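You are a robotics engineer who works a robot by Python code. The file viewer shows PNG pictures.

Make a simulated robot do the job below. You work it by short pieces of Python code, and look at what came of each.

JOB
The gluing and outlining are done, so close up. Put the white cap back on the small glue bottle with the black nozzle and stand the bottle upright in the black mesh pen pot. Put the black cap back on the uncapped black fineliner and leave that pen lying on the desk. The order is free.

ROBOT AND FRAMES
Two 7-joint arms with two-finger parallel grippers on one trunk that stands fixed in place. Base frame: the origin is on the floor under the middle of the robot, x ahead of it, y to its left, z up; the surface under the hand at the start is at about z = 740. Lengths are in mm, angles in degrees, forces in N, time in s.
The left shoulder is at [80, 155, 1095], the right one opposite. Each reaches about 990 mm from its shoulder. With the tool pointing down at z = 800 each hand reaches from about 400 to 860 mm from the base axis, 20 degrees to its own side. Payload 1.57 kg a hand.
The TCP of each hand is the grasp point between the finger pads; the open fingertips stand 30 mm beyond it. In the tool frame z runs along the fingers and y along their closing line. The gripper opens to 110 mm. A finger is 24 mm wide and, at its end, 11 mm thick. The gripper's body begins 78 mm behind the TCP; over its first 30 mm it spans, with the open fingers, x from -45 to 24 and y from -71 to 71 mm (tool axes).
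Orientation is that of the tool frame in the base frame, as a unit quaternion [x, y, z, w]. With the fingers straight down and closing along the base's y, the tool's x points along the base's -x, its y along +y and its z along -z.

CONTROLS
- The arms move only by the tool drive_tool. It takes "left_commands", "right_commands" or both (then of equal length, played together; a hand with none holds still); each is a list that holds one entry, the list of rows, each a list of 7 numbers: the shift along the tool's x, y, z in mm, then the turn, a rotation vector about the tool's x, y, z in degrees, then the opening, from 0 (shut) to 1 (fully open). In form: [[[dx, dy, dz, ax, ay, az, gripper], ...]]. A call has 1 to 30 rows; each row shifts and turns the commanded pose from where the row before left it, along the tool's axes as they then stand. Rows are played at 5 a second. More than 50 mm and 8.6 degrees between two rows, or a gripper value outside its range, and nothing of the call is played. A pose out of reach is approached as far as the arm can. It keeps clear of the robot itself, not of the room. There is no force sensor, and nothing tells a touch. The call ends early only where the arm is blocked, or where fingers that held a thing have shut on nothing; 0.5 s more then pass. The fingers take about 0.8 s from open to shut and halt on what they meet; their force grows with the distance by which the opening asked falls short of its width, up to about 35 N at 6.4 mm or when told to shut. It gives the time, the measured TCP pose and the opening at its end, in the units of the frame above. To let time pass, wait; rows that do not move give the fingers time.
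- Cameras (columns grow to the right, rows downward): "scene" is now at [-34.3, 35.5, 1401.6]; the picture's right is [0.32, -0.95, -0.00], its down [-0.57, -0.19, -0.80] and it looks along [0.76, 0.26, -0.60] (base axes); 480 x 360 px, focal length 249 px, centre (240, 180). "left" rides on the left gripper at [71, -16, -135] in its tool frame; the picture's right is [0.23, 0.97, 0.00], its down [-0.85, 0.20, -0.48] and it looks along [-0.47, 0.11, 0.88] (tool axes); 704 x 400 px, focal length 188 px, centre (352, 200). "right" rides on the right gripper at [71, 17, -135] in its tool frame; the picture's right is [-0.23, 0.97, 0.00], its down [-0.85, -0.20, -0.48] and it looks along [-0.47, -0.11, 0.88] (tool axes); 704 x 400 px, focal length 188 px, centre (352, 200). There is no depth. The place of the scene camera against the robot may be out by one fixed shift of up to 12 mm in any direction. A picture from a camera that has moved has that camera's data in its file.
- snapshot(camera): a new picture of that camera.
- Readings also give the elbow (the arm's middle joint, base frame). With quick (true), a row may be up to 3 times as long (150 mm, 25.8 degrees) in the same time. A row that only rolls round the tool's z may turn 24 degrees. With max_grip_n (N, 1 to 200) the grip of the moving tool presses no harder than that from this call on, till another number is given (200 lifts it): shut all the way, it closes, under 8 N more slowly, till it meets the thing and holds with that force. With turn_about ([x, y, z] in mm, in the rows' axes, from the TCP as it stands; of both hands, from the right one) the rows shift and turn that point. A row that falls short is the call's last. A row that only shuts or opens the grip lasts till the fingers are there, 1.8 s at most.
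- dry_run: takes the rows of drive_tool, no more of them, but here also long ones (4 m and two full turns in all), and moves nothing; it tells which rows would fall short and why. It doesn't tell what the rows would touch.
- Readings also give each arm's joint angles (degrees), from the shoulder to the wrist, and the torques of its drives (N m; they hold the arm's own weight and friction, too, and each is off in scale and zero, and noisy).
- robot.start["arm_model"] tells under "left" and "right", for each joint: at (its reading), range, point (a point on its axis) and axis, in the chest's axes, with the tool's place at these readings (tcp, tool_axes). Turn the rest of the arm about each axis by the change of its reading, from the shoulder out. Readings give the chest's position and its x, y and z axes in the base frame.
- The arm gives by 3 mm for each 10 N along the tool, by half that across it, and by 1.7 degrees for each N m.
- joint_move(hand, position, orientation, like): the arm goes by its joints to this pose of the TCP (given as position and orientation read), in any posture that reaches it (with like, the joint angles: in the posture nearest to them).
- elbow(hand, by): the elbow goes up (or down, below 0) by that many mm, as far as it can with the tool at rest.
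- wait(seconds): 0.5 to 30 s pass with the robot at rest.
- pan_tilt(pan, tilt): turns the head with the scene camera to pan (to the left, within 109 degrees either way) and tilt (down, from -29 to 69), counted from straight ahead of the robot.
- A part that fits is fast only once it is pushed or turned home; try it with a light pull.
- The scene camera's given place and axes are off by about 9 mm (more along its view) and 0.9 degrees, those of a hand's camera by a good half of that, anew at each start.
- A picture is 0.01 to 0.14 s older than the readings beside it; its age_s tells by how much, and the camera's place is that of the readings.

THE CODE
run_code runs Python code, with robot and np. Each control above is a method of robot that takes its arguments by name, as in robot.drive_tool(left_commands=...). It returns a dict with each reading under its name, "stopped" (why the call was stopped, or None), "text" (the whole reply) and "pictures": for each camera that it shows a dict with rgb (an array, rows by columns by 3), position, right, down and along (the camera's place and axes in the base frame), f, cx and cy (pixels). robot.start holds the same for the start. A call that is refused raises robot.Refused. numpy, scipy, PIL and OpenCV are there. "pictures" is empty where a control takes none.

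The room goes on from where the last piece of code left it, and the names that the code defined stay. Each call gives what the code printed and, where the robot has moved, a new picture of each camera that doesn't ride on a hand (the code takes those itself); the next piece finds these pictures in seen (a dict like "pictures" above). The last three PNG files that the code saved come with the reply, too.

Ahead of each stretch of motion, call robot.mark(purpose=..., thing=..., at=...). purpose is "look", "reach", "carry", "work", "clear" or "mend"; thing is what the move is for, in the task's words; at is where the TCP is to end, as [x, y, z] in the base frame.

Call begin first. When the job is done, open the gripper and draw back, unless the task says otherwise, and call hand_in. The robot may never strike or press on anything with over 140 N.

Request:
begin()

```text
The code runs in /workdir/runs/start0.
time_s: 0.0
left_position: [437.4, 360.1, 1042.1]
left_orientation: [0.0, 1.0, 0.0, 0.0]
left_gripper_width: 109.9
left_joint angles: [25.1, 6.6, -0.9, 117.3, -10.2, 52.4, -20.0]
left_joint torques: [-3.91, -11.95, 0.92, -6.06, 0.15, 0.01, 0.09]
left_elbow: [158.1, 252.5, 1469.1]
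right_position: [661.8, -119.5, 1030.5]
right_orientation: [0.001, 1.0, 0.0, -0.001]
right_gripper_width: 110.2
right_joint angles: [-9.3, 34.8, -4.9, 83.0, -7.1, 63.2, 8.6]
right_joint torques: [-4.07, -17.86, -0.48, -7.37, -0.06, 0.07, 0.07]
right_elbow: [334.3, -165.8, 1396.9]
chest position: [83.8, -0.1, 1095.7]
chest axes: [[1.0, -0.0002, -0.0031], [0.0002, 1.0, -0.0005], [0.0031, 0.0005, 1.0]]
head pan, tilt: [18.9, 36.6]
at 0 s; pictures: scene
```

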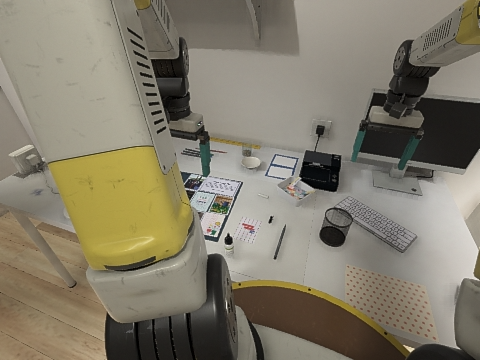

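```python
from PIL import Image
import cv2
print(robot.start.keys())
print(robot.start['arm_model'])
P={}
for c in ['scene','left','right']:
    r=robot.snapshot(camera=c); p=r['pictures'][c]; P[c]=p
    print(c,{k:v for k,v in p.items() if k!='rgb'})
    im=Image.fromarray(p['rgb'])
    s=3 if c=='scene' else 2
    im.resize((im.width*s,im.height*s),Image.LANCZOS).save(c+'.png')
print(r['text'])
```

```text
dict_keys(['stopped', 'text', 'time_s', 'left_position', 'left_orientation', 'left_gripper_width', 'left_joint angles', 'left_joint torques', 'left_elbow', 'right_position', 'right_orientation', 'right_gripper_width', 'right_joint angles', 'right_joint torques', 'right_elbow', 'chest position', 'chest axes', 'head pan, tilt', 'pictures', 'arm_model'])
{'left': {'at': [25.06, 6.57, -0.88, 117.33, -10.22, 52.4, -19.97], 'range': [[-129.0, 129.0], [-84.0, 118.0], [-147.0, 147.0], [2.0, 147.0], [-164.0, 164.0], [-115.0, 115.0], [-172.0, 172.0]], 'point': [[-3.0, 130.6, -147.6], [-3.4, 154.4, 0.4], [8.4, 178.6, 115.0], [70.5, 250.9, 375.3], [173.0, 295.3, 338.0], [349.9, 359.4, 194.7], [350.2, 359.4, 124.7]], 'axis': [[-0.0031, 0.1588, 0.9873], [-0.4231, 0.8944, -0.1452], [-0.1007, -0.2056, -0.9734], [-0.437, 0.8881, -0.1424], [-0.7479, -0.2708, 0.6061], [-0.3414, 0.9399, -0.0013], [-0.0053, -0.0006, 1.0]], 'slides': [False, False, False, False, False, False, False], 'tcp': [351.1, 359.5, -48.3], 'tool_axes': [[-1.0, 0.0002, -0.0053], [0.0002, 1.0, 0.0006], [0.0053, 0.0006, -1.0]]}, 'right': {'at': [-9.33, 34.83, -4.89, 82.97, -7.12, 63.2, 8.56], 'range': [[-129.0, 129.0], [-84.0, 118.0], [-147.0, 147.0], [2.0, 147.0], [-164.0, 164.0], [-115.0, 115.0], [-172.0, 172.0]], 'point': [[-3.0, -131.6, -147.8], [-3.4, -155.6, 0.3], [62.6, -160.3, 97.6], [248.3, -165.8, 303.3], [364.4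, -153.2, 287.9], [573.7, -121.8, 182.4], [574.1, -121.7, 112.4]], 'axis': [[0.0031, 0.1598, -0.9871], [-0.1627, 0.9741, 0.1572], [0.561, -0.0398, 0.8268], [-0.0929, 0.9895, 0.1106], [0.885, 0.1329, -0.4461], [-0.1487, 0.9889, -0.0003], [0.0052, 0.0005, -1.0]], 'slides': [False, False, False, False, False, False, False], 'tcp': [575.0, -121.6, -60.6], 'tool_axes': [[-1.0, 0.0001, -0.0052], [0.0001, 1.0, 0.0005], [0.0052, 0.0005, -1.0]]}}
scene {'position': array([ -34.3,   35.5, 1401.6]), 'right': array([ 3.245e-01, -9.459e-01, -5.000e-04]), 'down': array([-0.5665, -0.1939, -0.8009]), 'along': array([ 0.7575,  0.2602, -0.5987]), 'f': 248.9, 'cx': 240.0, 'cy': 180.0, 'age_s': 0.041}
left {'position': array([ 366.7,  343.7, 1178.6]), 'right': array([-2.268e-01,  9.739e-01,  6.000e-04]), 'down': array([0.8553, 0.1989, 0.4786]), 'along': array([ 0.466 ,  0.1091, -0.8781]), 'f': 188.0, 'cx': 352.0, 'cy': 200.0, 'age_s': 0.036}
right {'position': array([ 591.8, -103.1, 1167. ]), 'right': array([ 2.284e-01,  9.736e-01, -8.000e-04]), 'down': array([ 0.8563, -0.2006,  0.4758]), 'along': array([ 0.4631, -0.1094, -0.8795]), 'f': 188.0, 'cx': 352.0, 'cy': 200.0, 'age_s': 0.038}
taken
at 0 s; pictures: scene.png, left.png, right.png
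```

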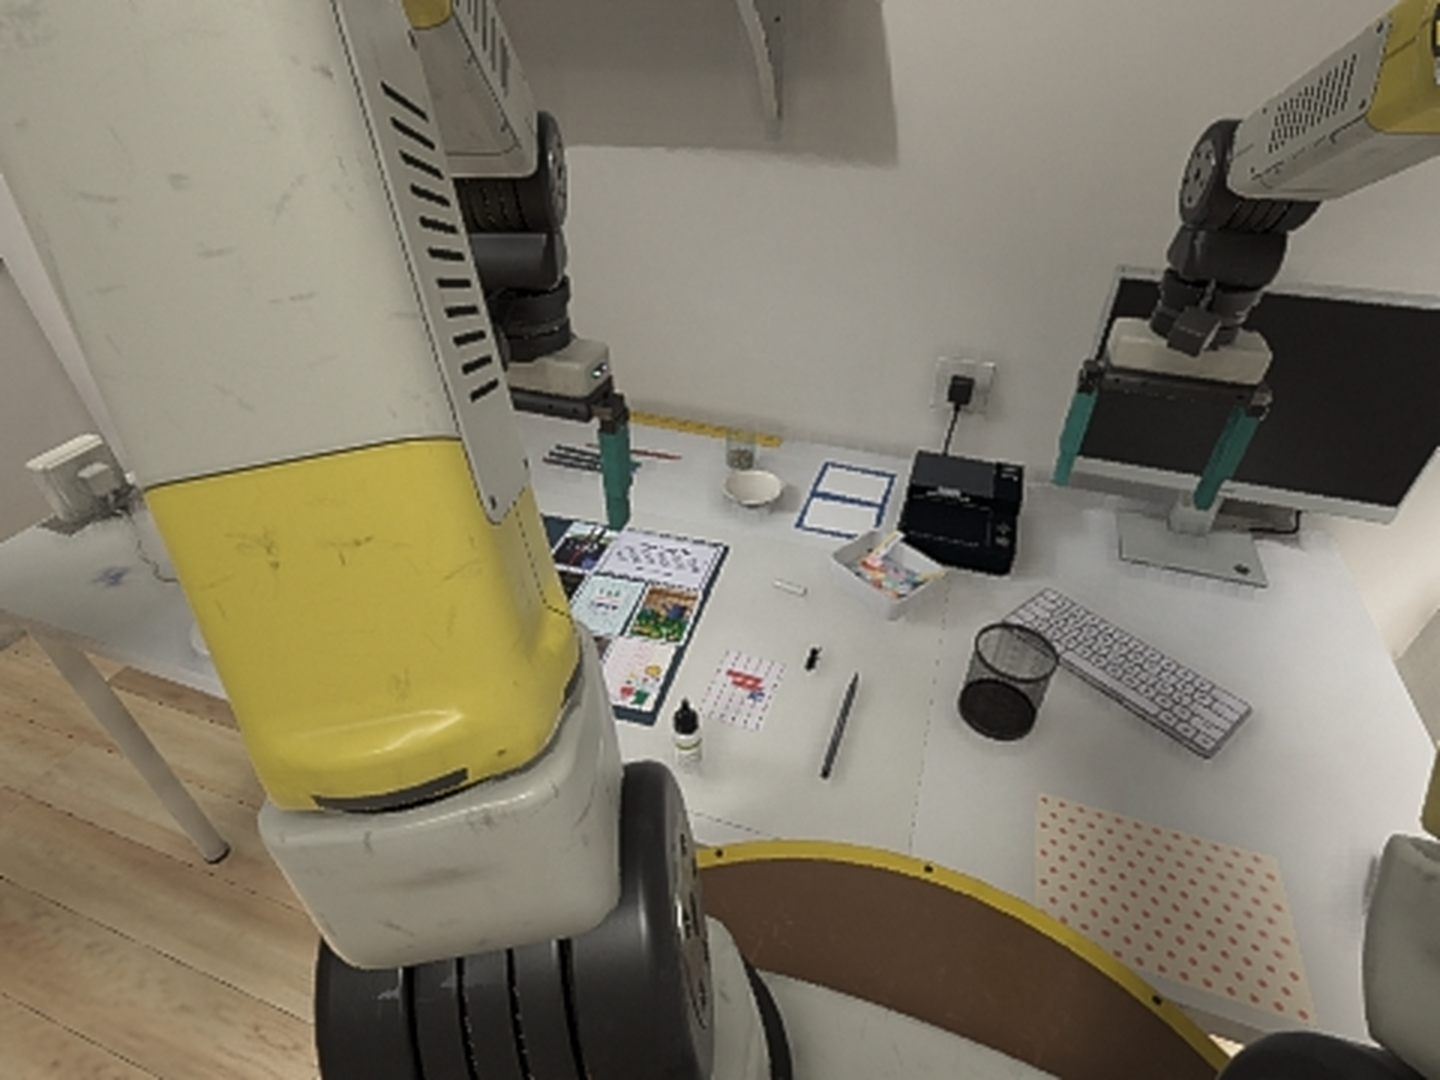

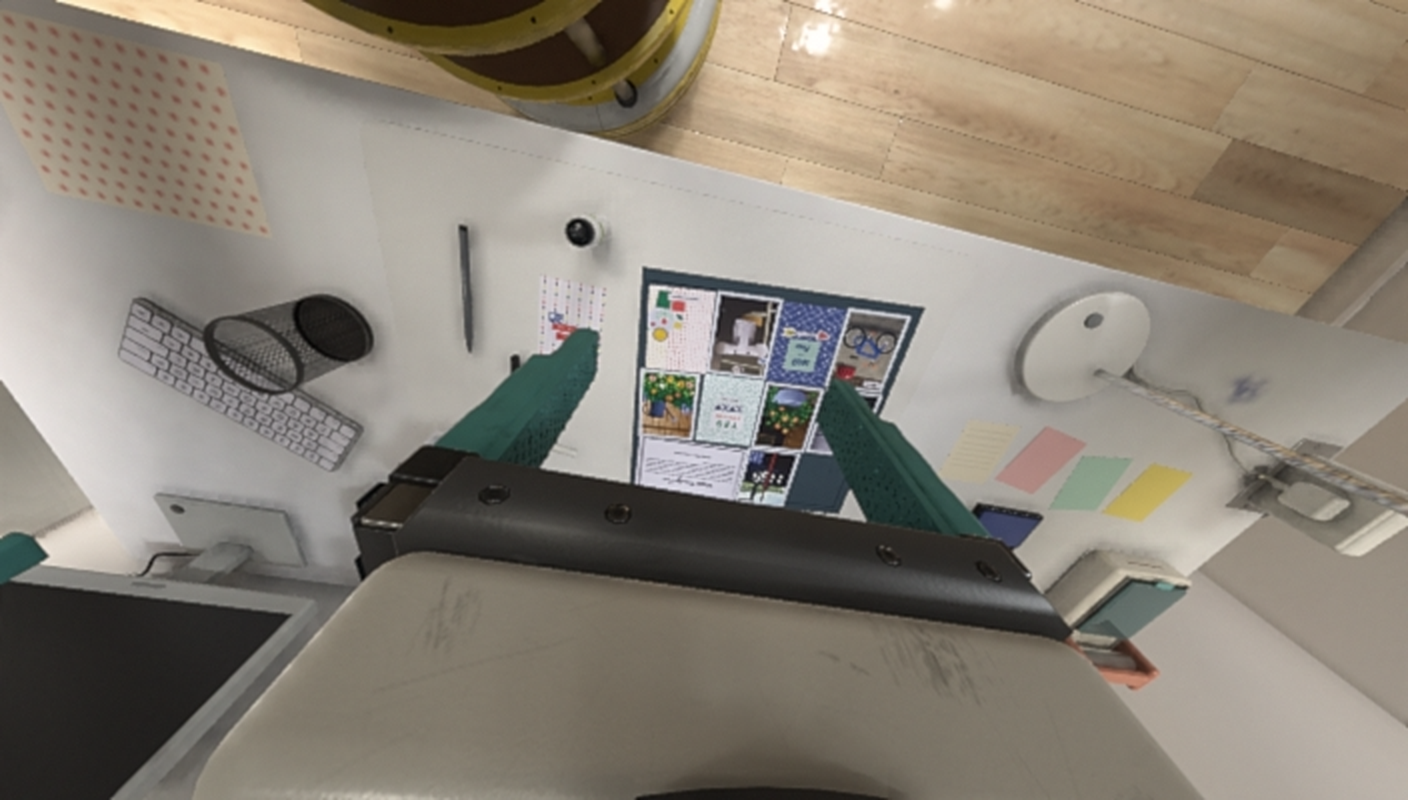

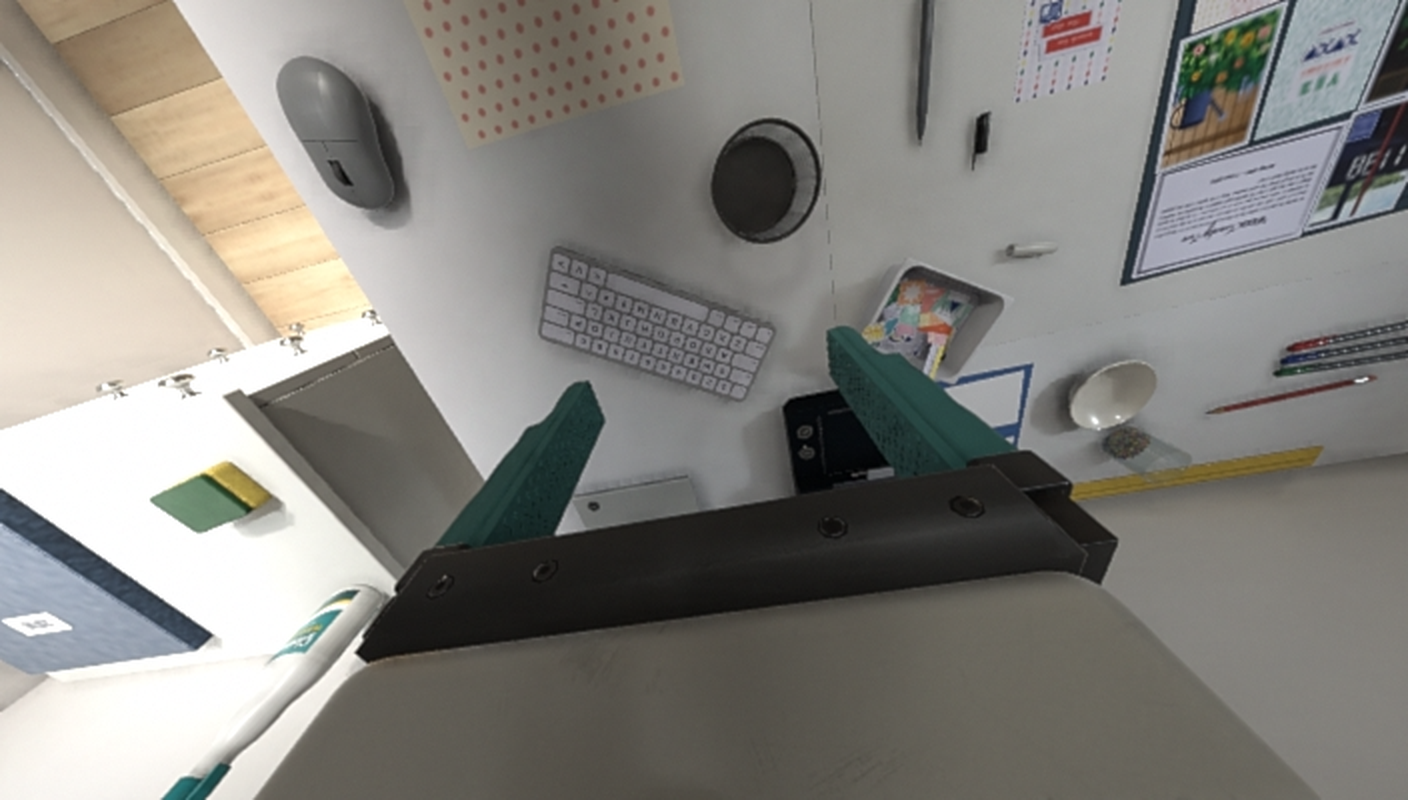

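```python
from scipy.spatial.transform import Rotation as Rot
from PIL import ImageDraw
def crop(p,box,s=8,grid=10):
    im=Image.fromarray(p['rgb'] if isinstance(p,dict) else p).crop(box)
    im=im.resize((im.width*s,im.height*s),Image.BICUBIC)
    d=ImageDraw.Draw(im)
    if grid:
      for x in range((box[0]//grid+1)*grid,box[2],grid):
        X=(x-box[0])*s; d.line([X,0,X,8],fill='red'); d.text((X+2,8),str(x),fill='red')
      for y in range((box[1]//grid+1)*grid,box[3],grid):
        Y=(y-box[1])*s; d.line([0,Y,8,Y],fill='red'); d.text((10,Y-4),str(y),fill='red')
    return im
def ray(p,u,v):
    d=p['along']+p['right']*(u-p['cx'])/p['f']+p['down']*(v-p['cy'])/p['f']
    return np.array(p['position'],float),d/np.linalg.norm(d)
def onz(p,u,v,z):
    o,d=ray(p,u,v); return o+d*(z-o[2])/d[2]
def proj(p,X):
    d=np.array(X,float)-p['position']; a=d@p['along']
    return np.array([p['cx']+p['f']*(d@p['right'])/a,p['cy']+p['f']*(d@p['down'])/a])
def tri(obs):
    A=np.zeros((3,3));b=np.zeros(3)
    for p,u,v in obs:
        o,d=ray(p,u,v);M=np.eye(3)-np.outer(d,d);A+=M;b+=M@o
    X=np.linalg.solve(A,b)
    return X,[np.round(proj(p,X)-[u,v],1) for p,u,v in obs]
def avg(cam,n=6):
    ps=[robot.snapshot(camera=cam)['pictures'][cam] for i in range(n)]
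    p=dict(ps[-1]);p['rgb']=np.round(np.mean([q['rgb'].astype(float) for q in ps],0)).astype(np.uint8);return p
np.set_printoptions(precision=2,suppress=True)
for c in P: P[c]=avg(c)
crop(P['scene'],(210,180,360,270),9).save('a.png')
crop(P['right'],(440,0,550,145),8).save('b.png')
crop(P['left'],(215,95,325,240),8).save('c.png')
```

```text
at 0 s; pictures: a.png, b.png, c.png
```

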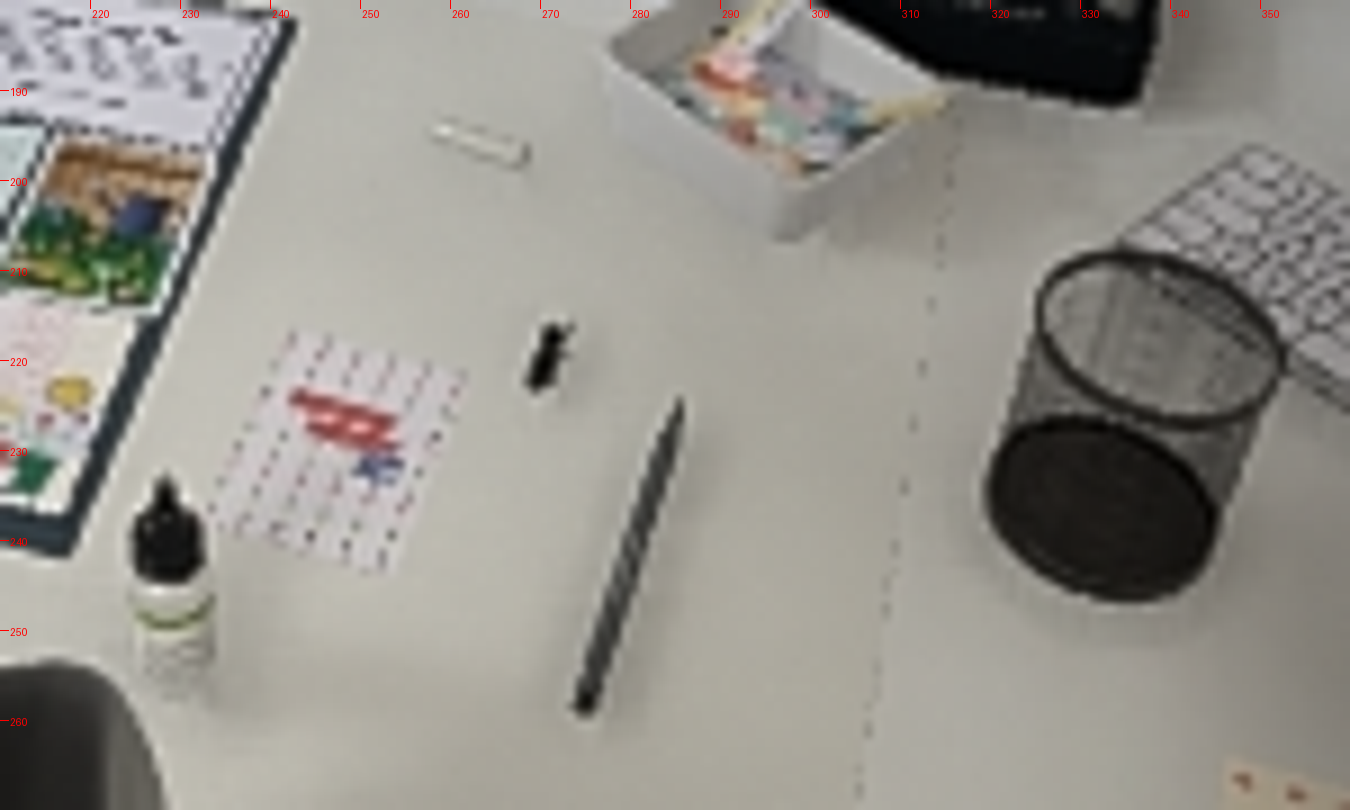

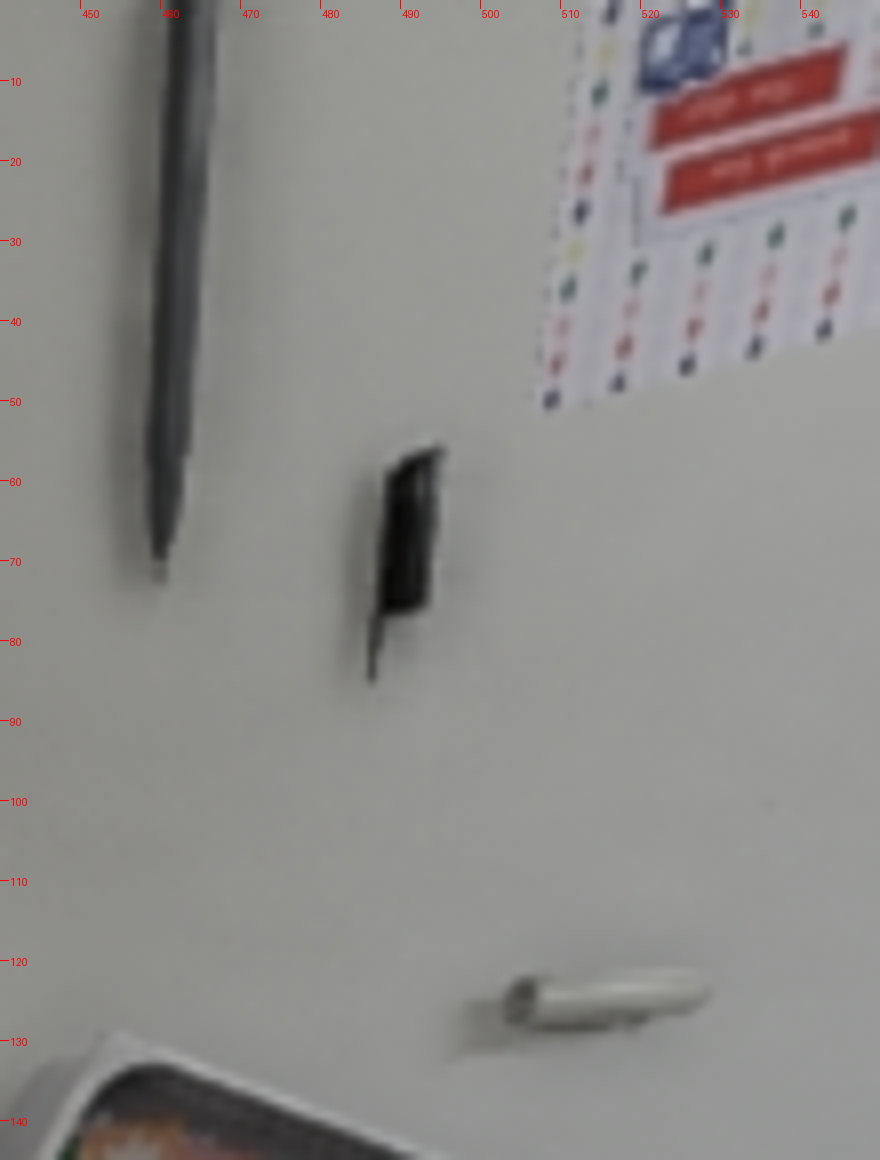

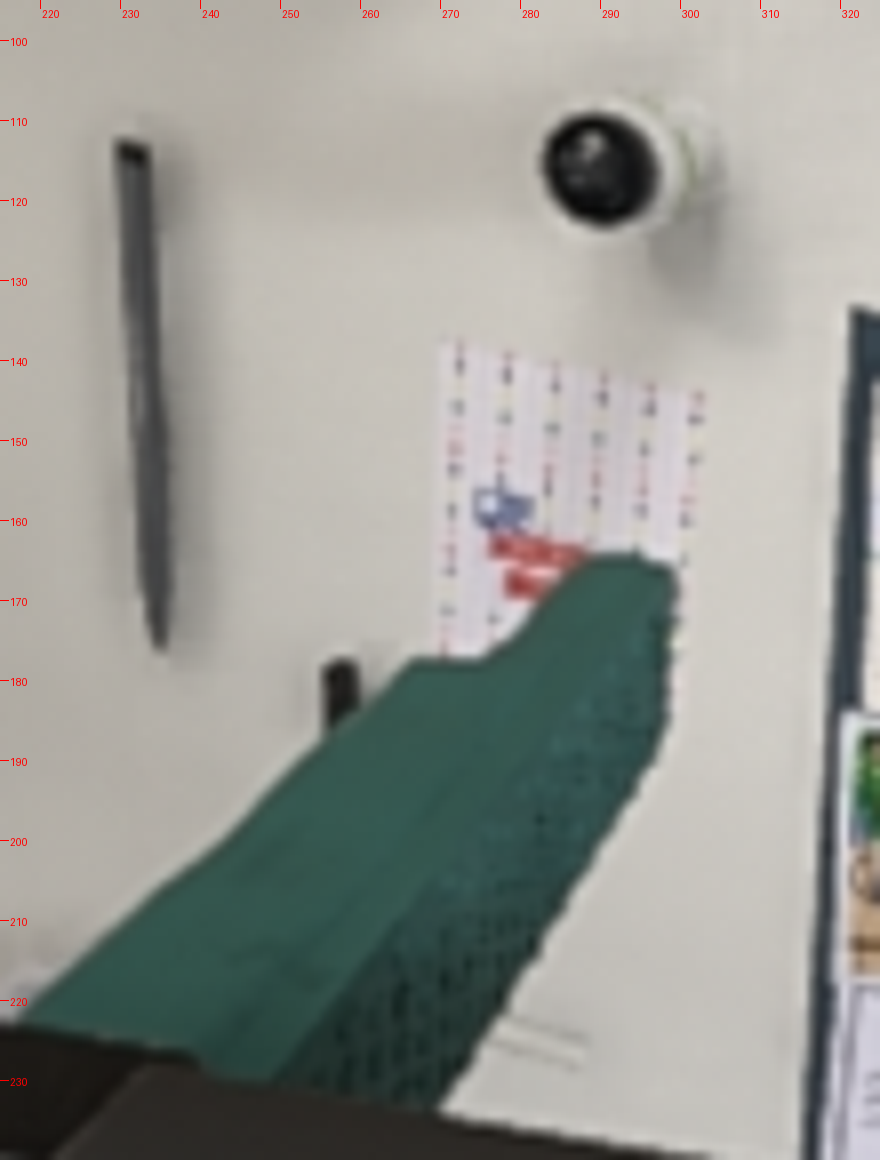

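```python
S,L,R=P['scene'],P['left'],P['right']
print('pen tip',tri([(S,285.7,224),(L,235,176.5),(R,460,70.5)]))
print('pen tip LR',tri([(L,235,176.5),(R,460,70.5)]))
print('pen end',tri([(S,274.5,259.5),(L,231.5,112.5)]))
print('blue',tri([(S,252,232),(L,277.7,158.5),(R,525.5,6)]),tri([(L,277.7,158.5),(R,525.5,6)]))
print('board corner',tri([(S,217.5,241.8),(L,321.5,133)]))
print('bcap near',tri([(S,269.7,223.3),(L,257.5,177.5),(R,491,57.5)]))
print('wcap closed',tri([(S,257.5,194),(L,288,227),(R,529,123.5)]))
print('nozzle',tri([(S,228.3,233),(L,286,115)]))
for n,p,u,v,z in [('pen tip',R,460,73,744),('pen tip',L,235,176.5,744),('pen end',L,231.5,112.5,744),('bcap',R,491,57.5,744),('bcap',R,490,76.5,744),('clip',R,486.3,85,744),('wcap',R,505,125,744),('wcap',R,529,123.5,744),('potb',S,332.5,236.5,742),('potb',R,377,93,742),('potb',L,166,164,742),('bottle base',S,229.5,254,740)]:
    print(n,onz(p,u,v,z))
print('pot rim',tri([(S,339,217.7),(R,383,90),(L,127,177)]))
crop(P['right'],(340,45,425,135),10).save('b.png')
crop(P['left'],(90,130,200,210),8).save('c.png')
crop(P['scene'],(215,225,245,265),24,5).save('a.png')
```

```text
pen tip (array([596.67,  94.53, 747.52]), [array([-3.7, -0.4]), array([-4. , -0.8]), array([-3.7,  3.1])])
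pen tip LR (array([595.09, 102.74, 746.51]), [array([-0.3, -0.8]), array([0.6, 0.9])])
pen end (array([456.86,  90.17, 722.86]), [array([-0.6,  0.5]), array([-0.9,  0.7])])
blue (array([528.72, 196.18, 744.38]), [array([-3. , -1.1]), array([-2.8, -0.6]), array([-5.2,  2.7])]) (array([527.68, 202.99, 745.92]), [array([-0. , -0.1]), array([0.1, 0.2])])
board corner (array([454.61, 288.73, 732.17]), [array([-1.4,  0.7]), array([-2. ,  1.2])])
bcap near (array([587.9 , 148.86, 744.4 ]), [array([-3.3, -1. ]), array([-3. , -0.8]), array([-4.6,  2.5])])
wcap closed (array([719.96, 232.96, 752.  ]), [array([-3.2, -0.5]), array([-3.1,  0.1]), array([-3.9,  1.3])])
nozzle (array([422.18, 235.45, 829.18]), [array([-2. ,  1.1]), array([-3.3,  2.2])])
pen tip [597.38 103.02 744.  ]
pen tip [598.4  101.99 744.  ]
pen end [450.87 103.87 744.  ]
bcap [585.97 156.85 744.  ]
bcap [616.   158.31 744.  ]
clip [628.81 152.92 744.  ]
wcap [713.32 198.53 744.  ]
wcap [721.67 247.03 744.  ]
potb [598.95 -78.85 742.  ]
potb [594.06 -53.51 742.  ]
potb [603.64 -57.89 742.  ]
bottle base [420.62 227.19 740.  ]
pot rim (array([596.22, -63.78, 833.58]), [array([-5.1, -0.9]), array([-5.4,  4.9]), array([-6. , -2.7])])
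at 0 s; pictures: b.png, c.png, a.png
```

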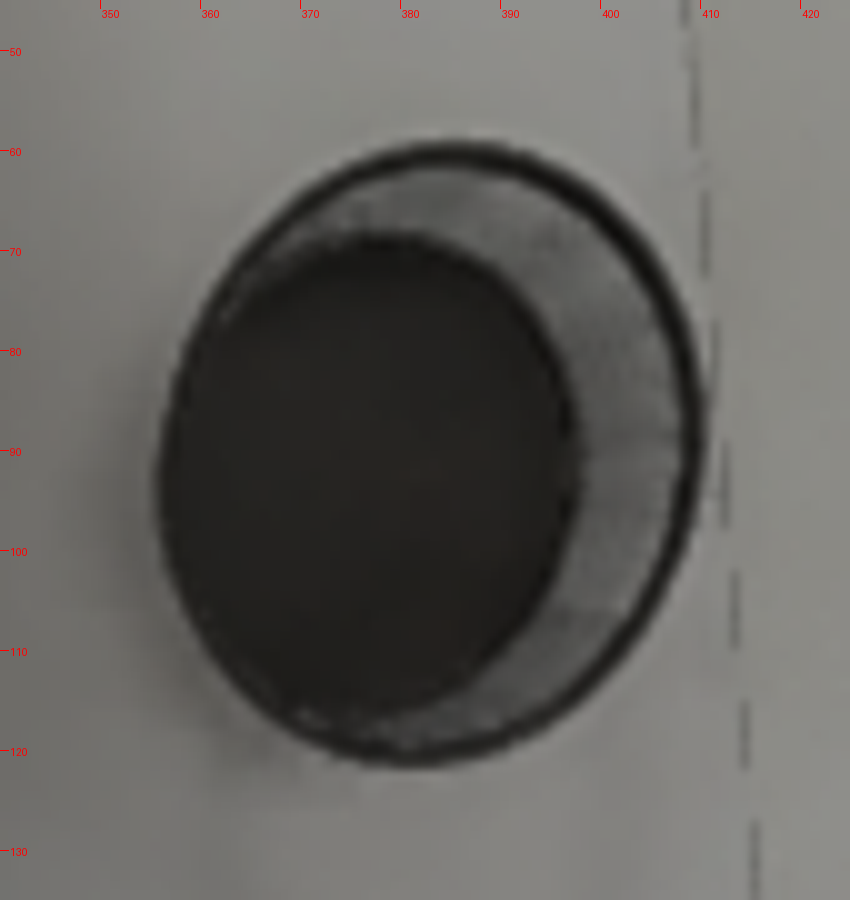

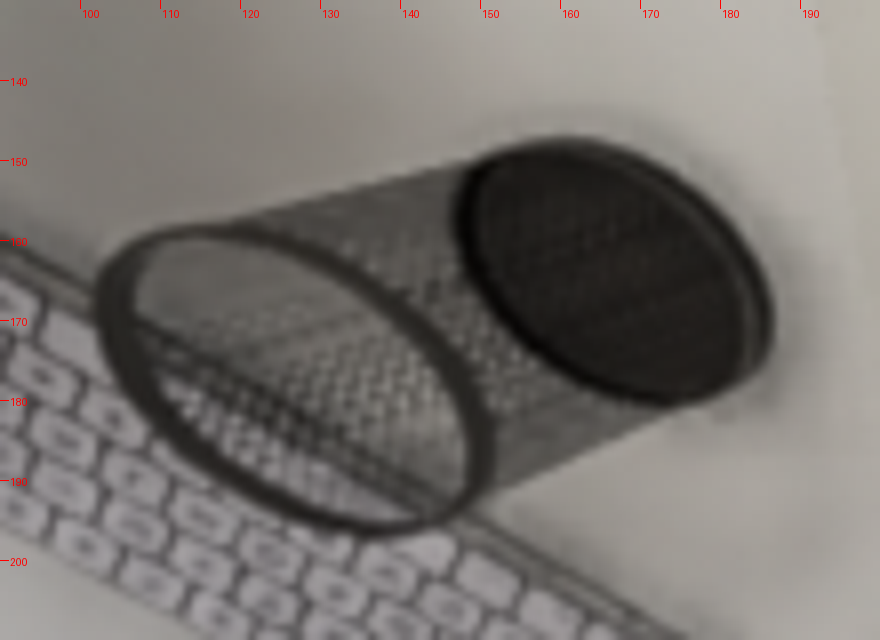

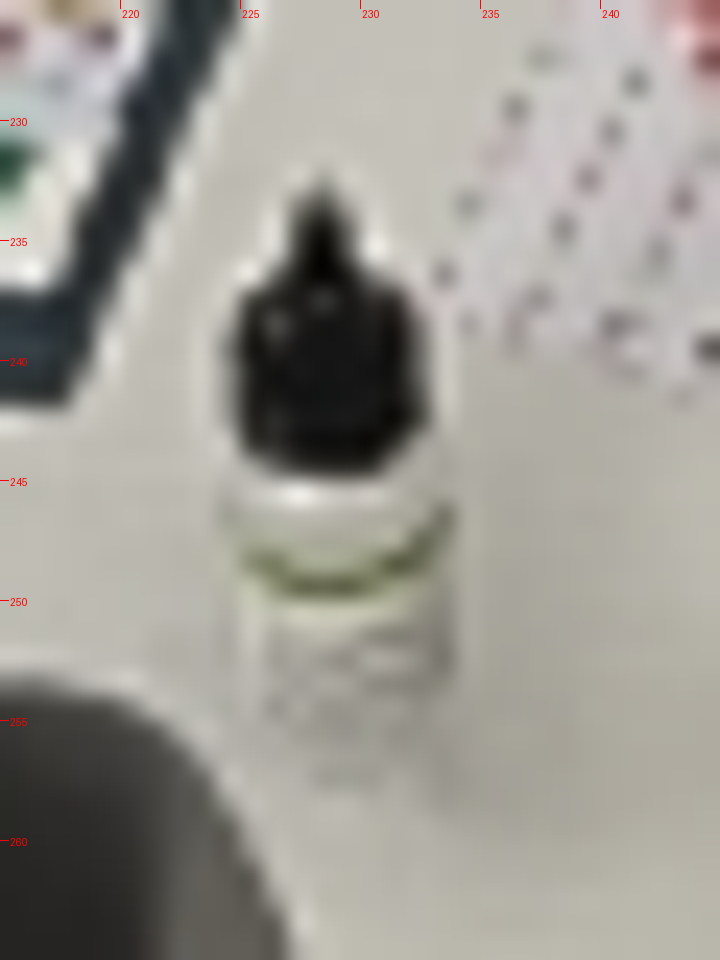

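```python
crop(P['left'],(395,175,505,280),9).save('a.png')
crop(P['right'],(210,180,320,285),9).save('b.png')
crop(P['scene'],(185,125,225,185),14).save('c.png')
st=robot.start
def pose(r,h): return np.array(r[h+'_position'],float),Rot.from_quat(r[h+'_orientation'])
for h in ['left','right']:
    p,Rr=pose(st,h); c=P[h]
    print(h,Rr.inv().apply(c['position']-p),Rr.inv().apply([c['right'],c['down'],c['along']]))
r=robot.snapshot(camera='left'); print(r.keys())
```

```text
left [  70.7  -16.4 -136.5] [[ 0.23  0.97 -0.  ]
 [-0.86  0.2  -0.48]
 [-0.47  0.11  0.88]]
right [  70.31   16.26 -136.36] [[-0.23  0.97  0.  ]
 [-0.86 -0.2  -0.48]
 [-0.47 -0.11  0.88]]
dict_keys(['stopped', 'text', 'taken', 'pictures'])
at 0 s; pictures: a.png, b.png, c.png
```

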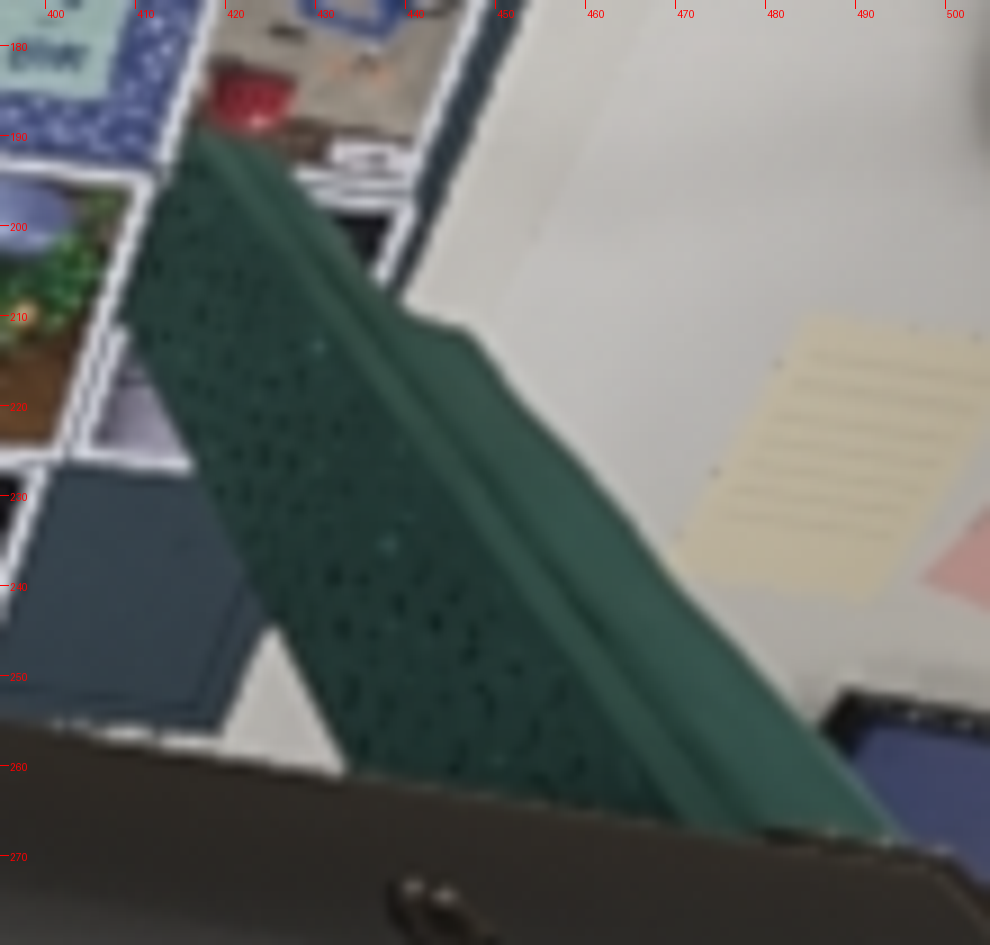

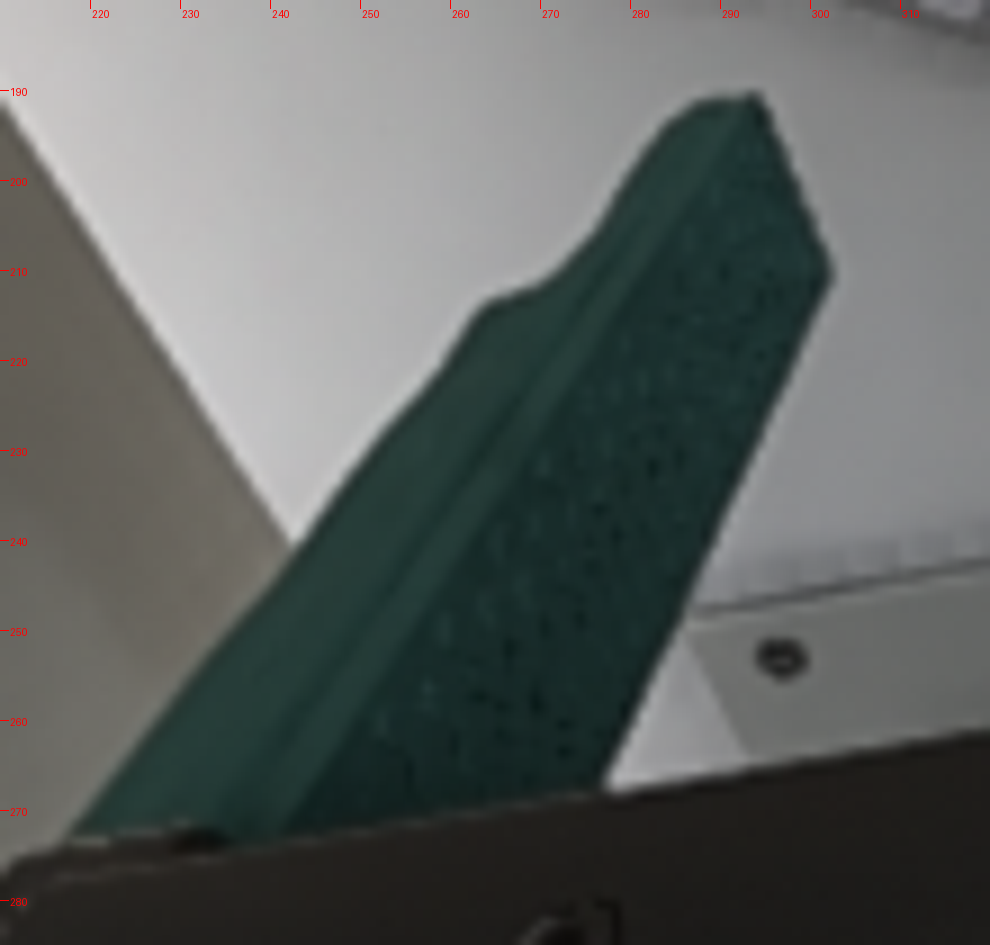

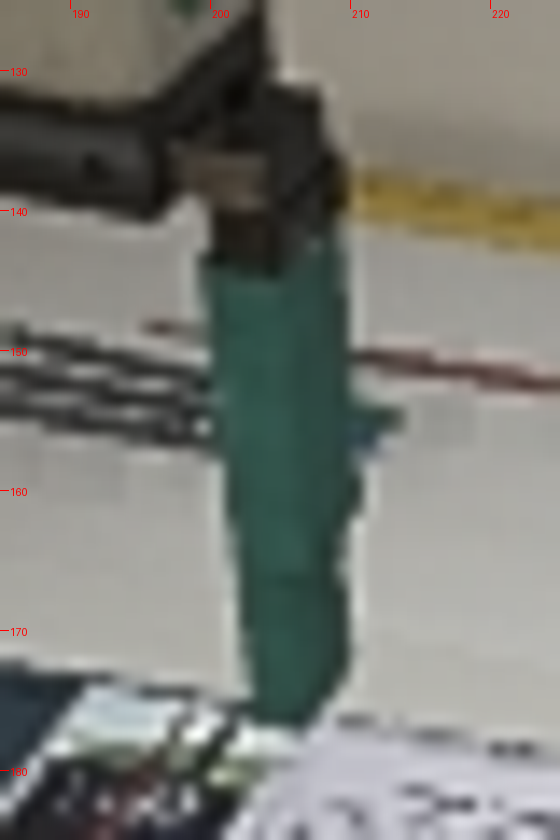

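```python
from scipy.optimize import least_squares
CAM0={}
for h in ['left','right']:
    p,Rr=pose(st,h); c=P[h]
    M=Rr.inv().apply([c['right'],c['down'],c['along']]).T
    CAM0[h]=(Rr.inv().apply(c['position']-p),Rot.from_matrix(M))
def mkcam(pos,Rc,f=188.,cx=352.,cy=200.,rgb=None):
    M=Rc.as_matrix();return dict(position=np.array(pos),right=M[:,0],down=M[:,1],along=M[:,2],f=f,cx=cx,cy=cy,rgb=rgb)
def ony(p,u,v,y):
    o,d=ray(p,u,v); return o+d*(y-o[1])/d[1]
cl=mkcam(*CAM0['left']);cr=mkcam(*CAM0['right'])
for uv in [(416.5,188.7),(408.5,209.5),(433.5,260.5),(470.5,266.5)]: print('L',ony(cl,*uv,55))
for uv in [(299.8,166),(298,188.5),(269.5,233.5)]: print('L-',ony(cl,*uv,-55))
for uv in [(294.3,190),(302.6,210.3),(277,268),(241,273)]: print('R',ony(cr,*uv,-55))
AM=st['arm_model'];CP=np.array(st['chest position']);CA=np.array(st['chest axes']).T
def fk(h,q,full=False):
    m=AM[h];Rm=np.eye(3);t=np.zeros(3);pts=[]
    for i in range(7):
        a=np.array(m['axis'][i]);a/=np.linalg.norm(a);p=np.array(m['point'][i])
        pts.append(CP+CA@(Rm@p+t))
        Ri=Rot.from_rotvec(a*np.radians(q[i]-m['at'][i])).as_matrix()
        t=t+Rm@(p-Ri@p);Rm=Rm@Ri
    pos=CP+CA@(Rm@np.array(m['tcp'])+t);Rt=Rot.from_matrix(CA@Rm@np.array(m['tool_axes']).T)
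    return (pos,Rt,np.array(pts)) if full else (pos,Rt)
def ik(h,p,Rt,q0,w=0.02):
    rg=np.array(AM[h]['range']);q0=np.clip(np.array(q0,float),rg[:,0]+1,rg[:,1]-1)
    def f(q):
        a,b=fk(h,q);return np.r_[a-p,np.degrees((b*Rt.inv()).as_rotvec())*5,w*(q-q0)]
    s=least_squares(f,q0,bounds=(rg[:,0],rg[:,1]));return s.x,np.linalg.norm(s.fun[:6])
def ori(az,tilt,roll=0):
    # tool x has azimuth az; fingers lean toward +x side by tilt (camera on top); roll about horizontal az axis
    B=Rot.from_matrix(np.array([[1,0,0],[0,-1,0],[0,0,-1.]]))
    return Rot.from_euler('z',az,degrees=True)*Rot.from_euler('x',roll,degrees=True)*Rot.from_euler('y',-tilt,degrees=True)*B
print(ori(0,35).as_matrix(),ori(180,0).as_quat())
def rows_of(p0,R0,poses):
    out=[]
    for p,Rr,g in poses:
        out.append([*map(float,R0.inv().apply(p-p0)),*map(float,np.degrees((R0.inv()*Rr).as_rotvec())),float(g)]);p0,R0=p,Rr
    return out
for h,tg,azs in [('left',[580,157,790],[363,3]),('right',[520,103,790],[360,0])]:
  for az in azs:
    p0,R0=pose(st,h);tg=np.array(tg,float)
    ps=[(p0+(tg-p0)*s,ori(180+(az-180)*s,35*s),0.4) for s in np.linspace(0,1,26)[1:]]
    q=np.array(st[h+'_joint angles'])
    for p,Rr,g in ps: q,e=ik(h,p,Rr,q)
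    print(h,az,q,e,fk(h,q,True)[2][3])
    print(robot.dry_run(**{h+'_commands':[rows_of(p0,R0,ps)]})['text'])
```

```text
L [14.95 55.   13.6 ]
L [-5.76 55.   11.51]
L [ -6.41  55.   -49.69]
L [ 14.4   55.   -72.74]
L- [ -2.52 -55.    52.23]
L- [-30.38 -55.    55.09]
L- [-27.26 -55.   -28.29]
R [  7.45 -55.    25.96]
R [-15.61 -55.    25.49]
R [-15.4  -55.   -47.97]
R [  8.14 -55.   -71.45]
[[ 0.82  0.    0.57]
 [ 0.   -1.    0.  ]
 [ 0.57  0.   -0.82]] [0. 1. 0. 0.]
left 363 [ 44.46  63.38  48.65 131.59  39.39 -55.83 110.28] 0.0021935282816954605 [ 359.16  408.6  1209.96]
every row is in reach
left 3 [  14.07   47.89   13.44  131.58 -156.44   38.17  -31.83] 0.0018470394230304095 [ 389.24  258.98 1317.4 ]
every row is in reach
right 360 [ -33.42   54.04    5.59  125.26 -126.03   39.06  -21.37] 0.003232066577547107 [ 362.02    0.52 1323.13]
every row is in reach
right 0 [ -9.92  60.91  32.08 125.26  56.36 -58.26 141.09] 0.001425396551678815 [ 430.03 -100.66 1269.22]
every row is in reach
at 0 s; pictures: scene
```

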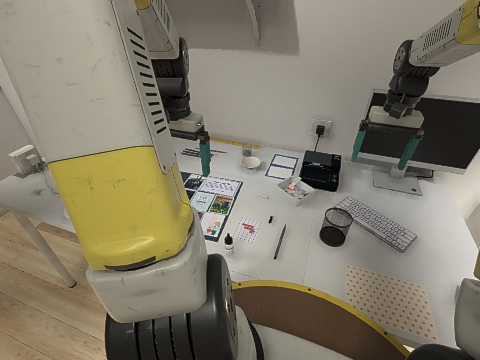

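```python
def hcat(ims):
    W=sum(i.width for i in ims)+6*(len(ims)-1);H=max(i.height for i in ims);o=Image.new('RGB',(W,H),'white');x=0
    for i in ims:o.paste(i,(x,0));x+=i.width+6
    return o
def gam(p,g=0.6):
    a=p['rgb'] if isinstance(p,dict) else p
    return (255*(a/255.)**g).astype(np.uint8)
hcat([crop(gam(L),(275,155,315,205),16,5),crop(gam(L),(398,178,438,228),16,5)]).save('a.png')
hcat([crop(gam(R),(275,178,315,228),16,5),crop(gam(R),(400,155,440,205),16,5)]).save('b.png')
print('lamp',onz(L,542,173,750))
```

```text
lamp [418.32 826.01 750.  ]
at 0 s; pictures: a.png, b.png
```

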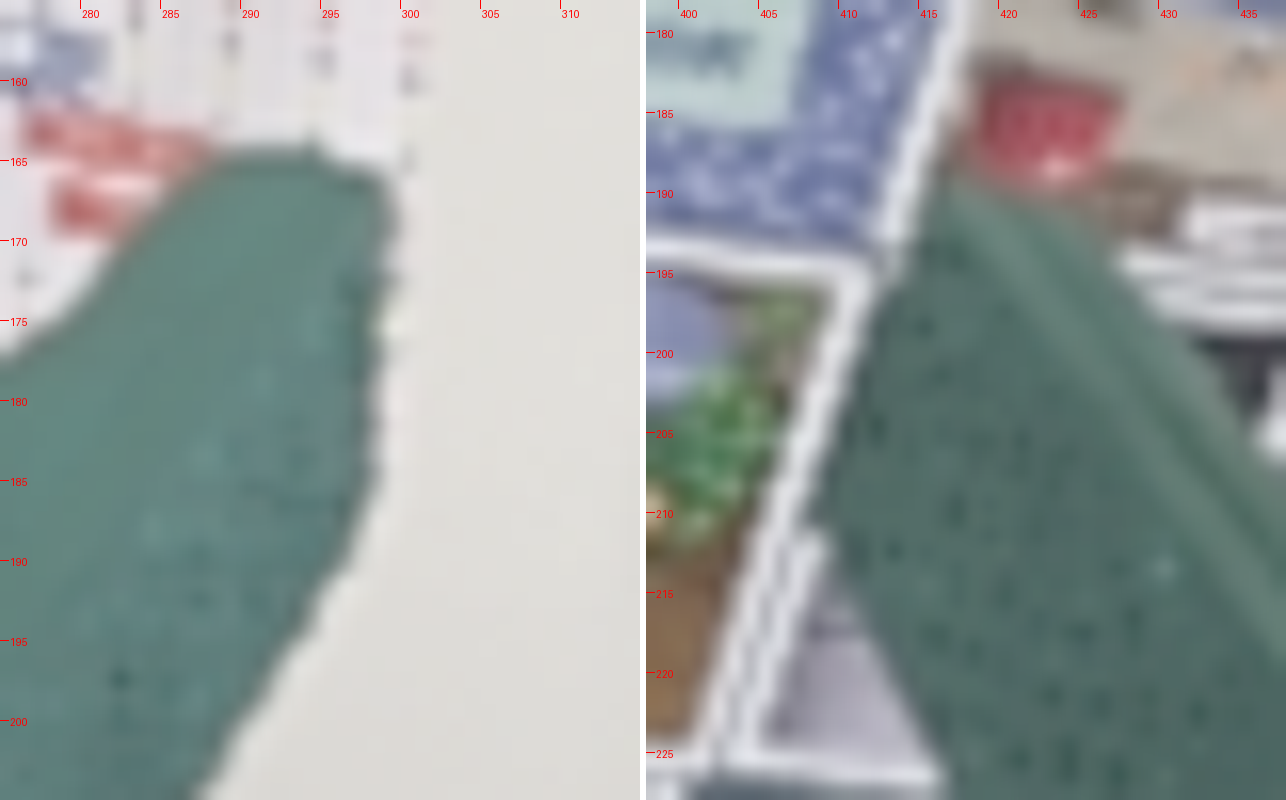

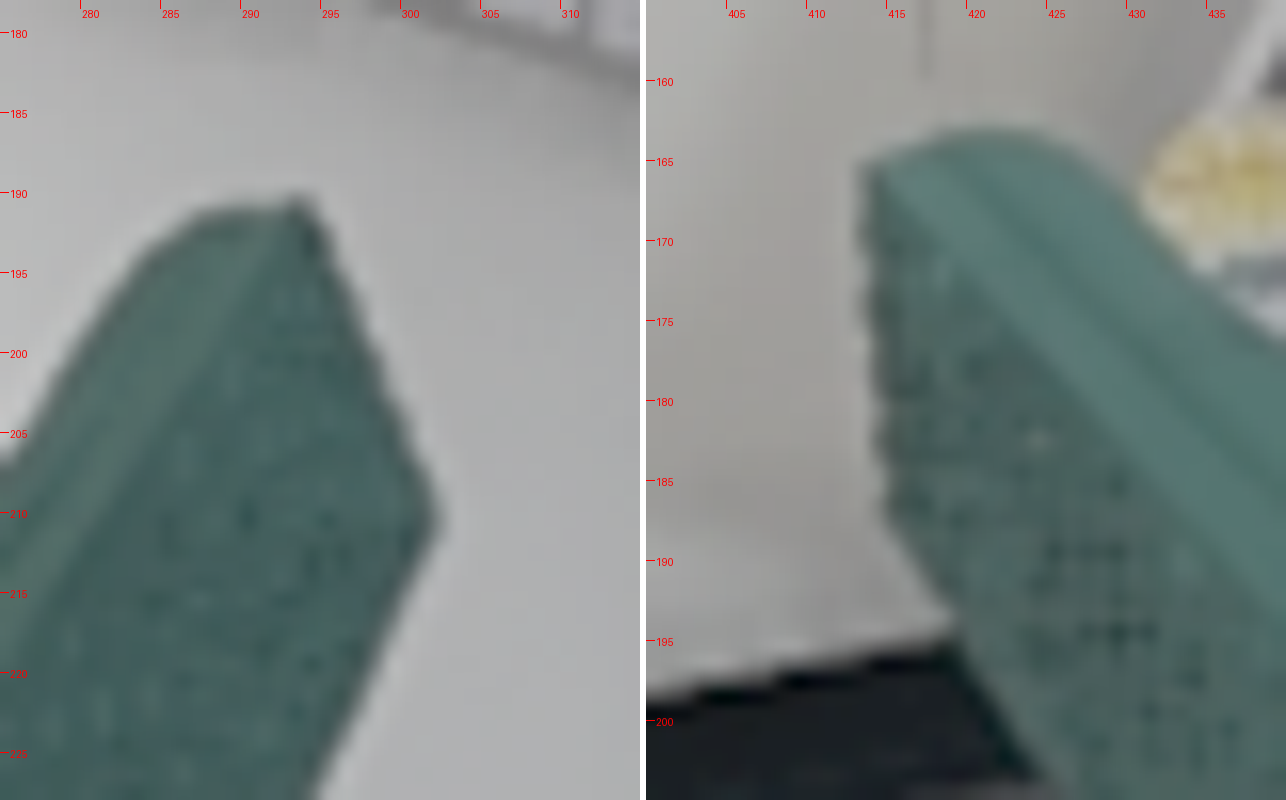

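```python
COR={'left':[((1,-1),109.9,(299.6,165.8)),((-1,-1),109.9,(298.3,187.0)),((1,1),109.9,(416.3,188.6)),((-1,1),109.9,(408.2,209.2))],
     'right':[((1,-1),110.1,(294.4,189.9)),((-1,-1),110.1,(302.8,210.5)),((1,1),110.1,(413.2,165.0)),((-1,1),110.1,(414.7,186.8))]}
def camx(h,x): return CAM0[h][0]+x[:3],Rot.from_rotvec(np.radians(x[3:6]))*CAM0[h][1]
def fcor(x,zs=0.5):
    res=[]
    for i,h in enumerate(['left','right']):
        c=mkcam(*camx(h,x[6*i:6*i+6]))
        for (sx,sy),w,uv in COR[h]: res+=list((proj(c,[sx*x[12],sy*w/2,x[13]])-uv)/0.3)
        res+=list(x[6*i:6*i+3]/3)+list(x[6*i+3:6*i+6]/0.35)
    return np.array(res+[(x[12]-12)/1,(x[13]-30)/zs])
for zs in [3,0.5]:
    s=least_squares(fcor,np.r_[np.zeros(12),12,30],args=(zs,));print(s.x,s.cost)
CAM={'left':camx('left',s.x[:6]),'right':camx('right',s.x[6:12])}
FR=[]
def wcam(fr):
    c=CAM[fr['h']];return mkcam(fr['p']+fr['R'].apply(c[0]),fr['R']*c[1],rgb=fr['rgb'])
for h in ['left','right']:
    p,Rr=pose(st,h);FR.append(dict(h=h,p=p,R=Rr,rgb=P[h]['rgb'],w=st[h+'_gripper_width']))
L1,R1=wcam(FR[0]),wcam(FR[1])
print(tri([(L1,277.7,158.5),(R1,525.5,6)]),tri([(L1,235,176.5),(R1,460,70.5)]))
def ortho(c,x0,x1,y0,y1,z,res=1.):
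    # picture up = +x, left = +y
    xs=x1-(np.arange(int((x1-x0)/res))+.5)*res;ys=y1-(np.arange(int((y1-y0)/res))+.5)*res
    X,Y=np.meshgrid(xs,ys,indexing='ij');D=np.stack([X,Y,np.full_like(X,z)],-1)-c['position']
    a=D@c['along'];a=np.where(a>1,a,1e-3)
    u=c['cx']+c['f']*(D@c['right'])/a-.5;v=c['cy']+c['f']*(D@c['down'])/a-.5
    return cv2.remap(c['rgb'],u.astype(np.float32),v.astype(np.float32),cv2.INTER_CUBIC)
def oshow(c,x0,x1,y0,y1,z,res,grid=50,g=1):
    im=Image.fromarray(gam(ortho(c,x0,x1,y0,y1,z,res),g));d=ImageDraw.Draw(im)
    for x in range(int(x0//grid+1)*grid,int(x1),grid):
        Y=(x1-x)/res;d.line([0,Y,8,Y],fill='red');d.text((10,Y-4),str(x),fill='red')
        for y in range(int(y0//grid+1)*grid,int(y1),grid):
            X=(y1-y)/res;d.ellipse([X-1,Y-1,X+1,Y+1],fill='red')
    for y in range(int(y0//grid+1)*grid,int(y1),grid):
        X=(y1-y)/res;d.line([X,0,X,8],fill='red');d.text((X+2,8),str(y),fill='red')
    return im
oshow(L1,300,950,-350,650,740,0.75).save('a.png');oshow(R1,300,950,-350,650,740,0.75).save('b.png')
```

```text
[ 1.74 -4.28  0.83  0.14  0.07  0.8   2.42 -1.76  3.1  -0.07  0.15 -0.06
 11.09 26.08] 17.493439240843745
[ 1.62 -4.2   4.29  0.16  0.13  0.81  2.31 -1.82  6.57 -0.08  0.2  -0.06
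 11.09 29.7 ] 19.794387633085428
(array([523.15, 197.04, 745.26]), [array([0.2, 0.5]), array([-0.3, -0.7])]) (array([589.12,  97.18, 746.59]), [array([0. , 0.1]), array([-0.1, -0.1])])
at 0 s; pictures: a.png, b.png
```

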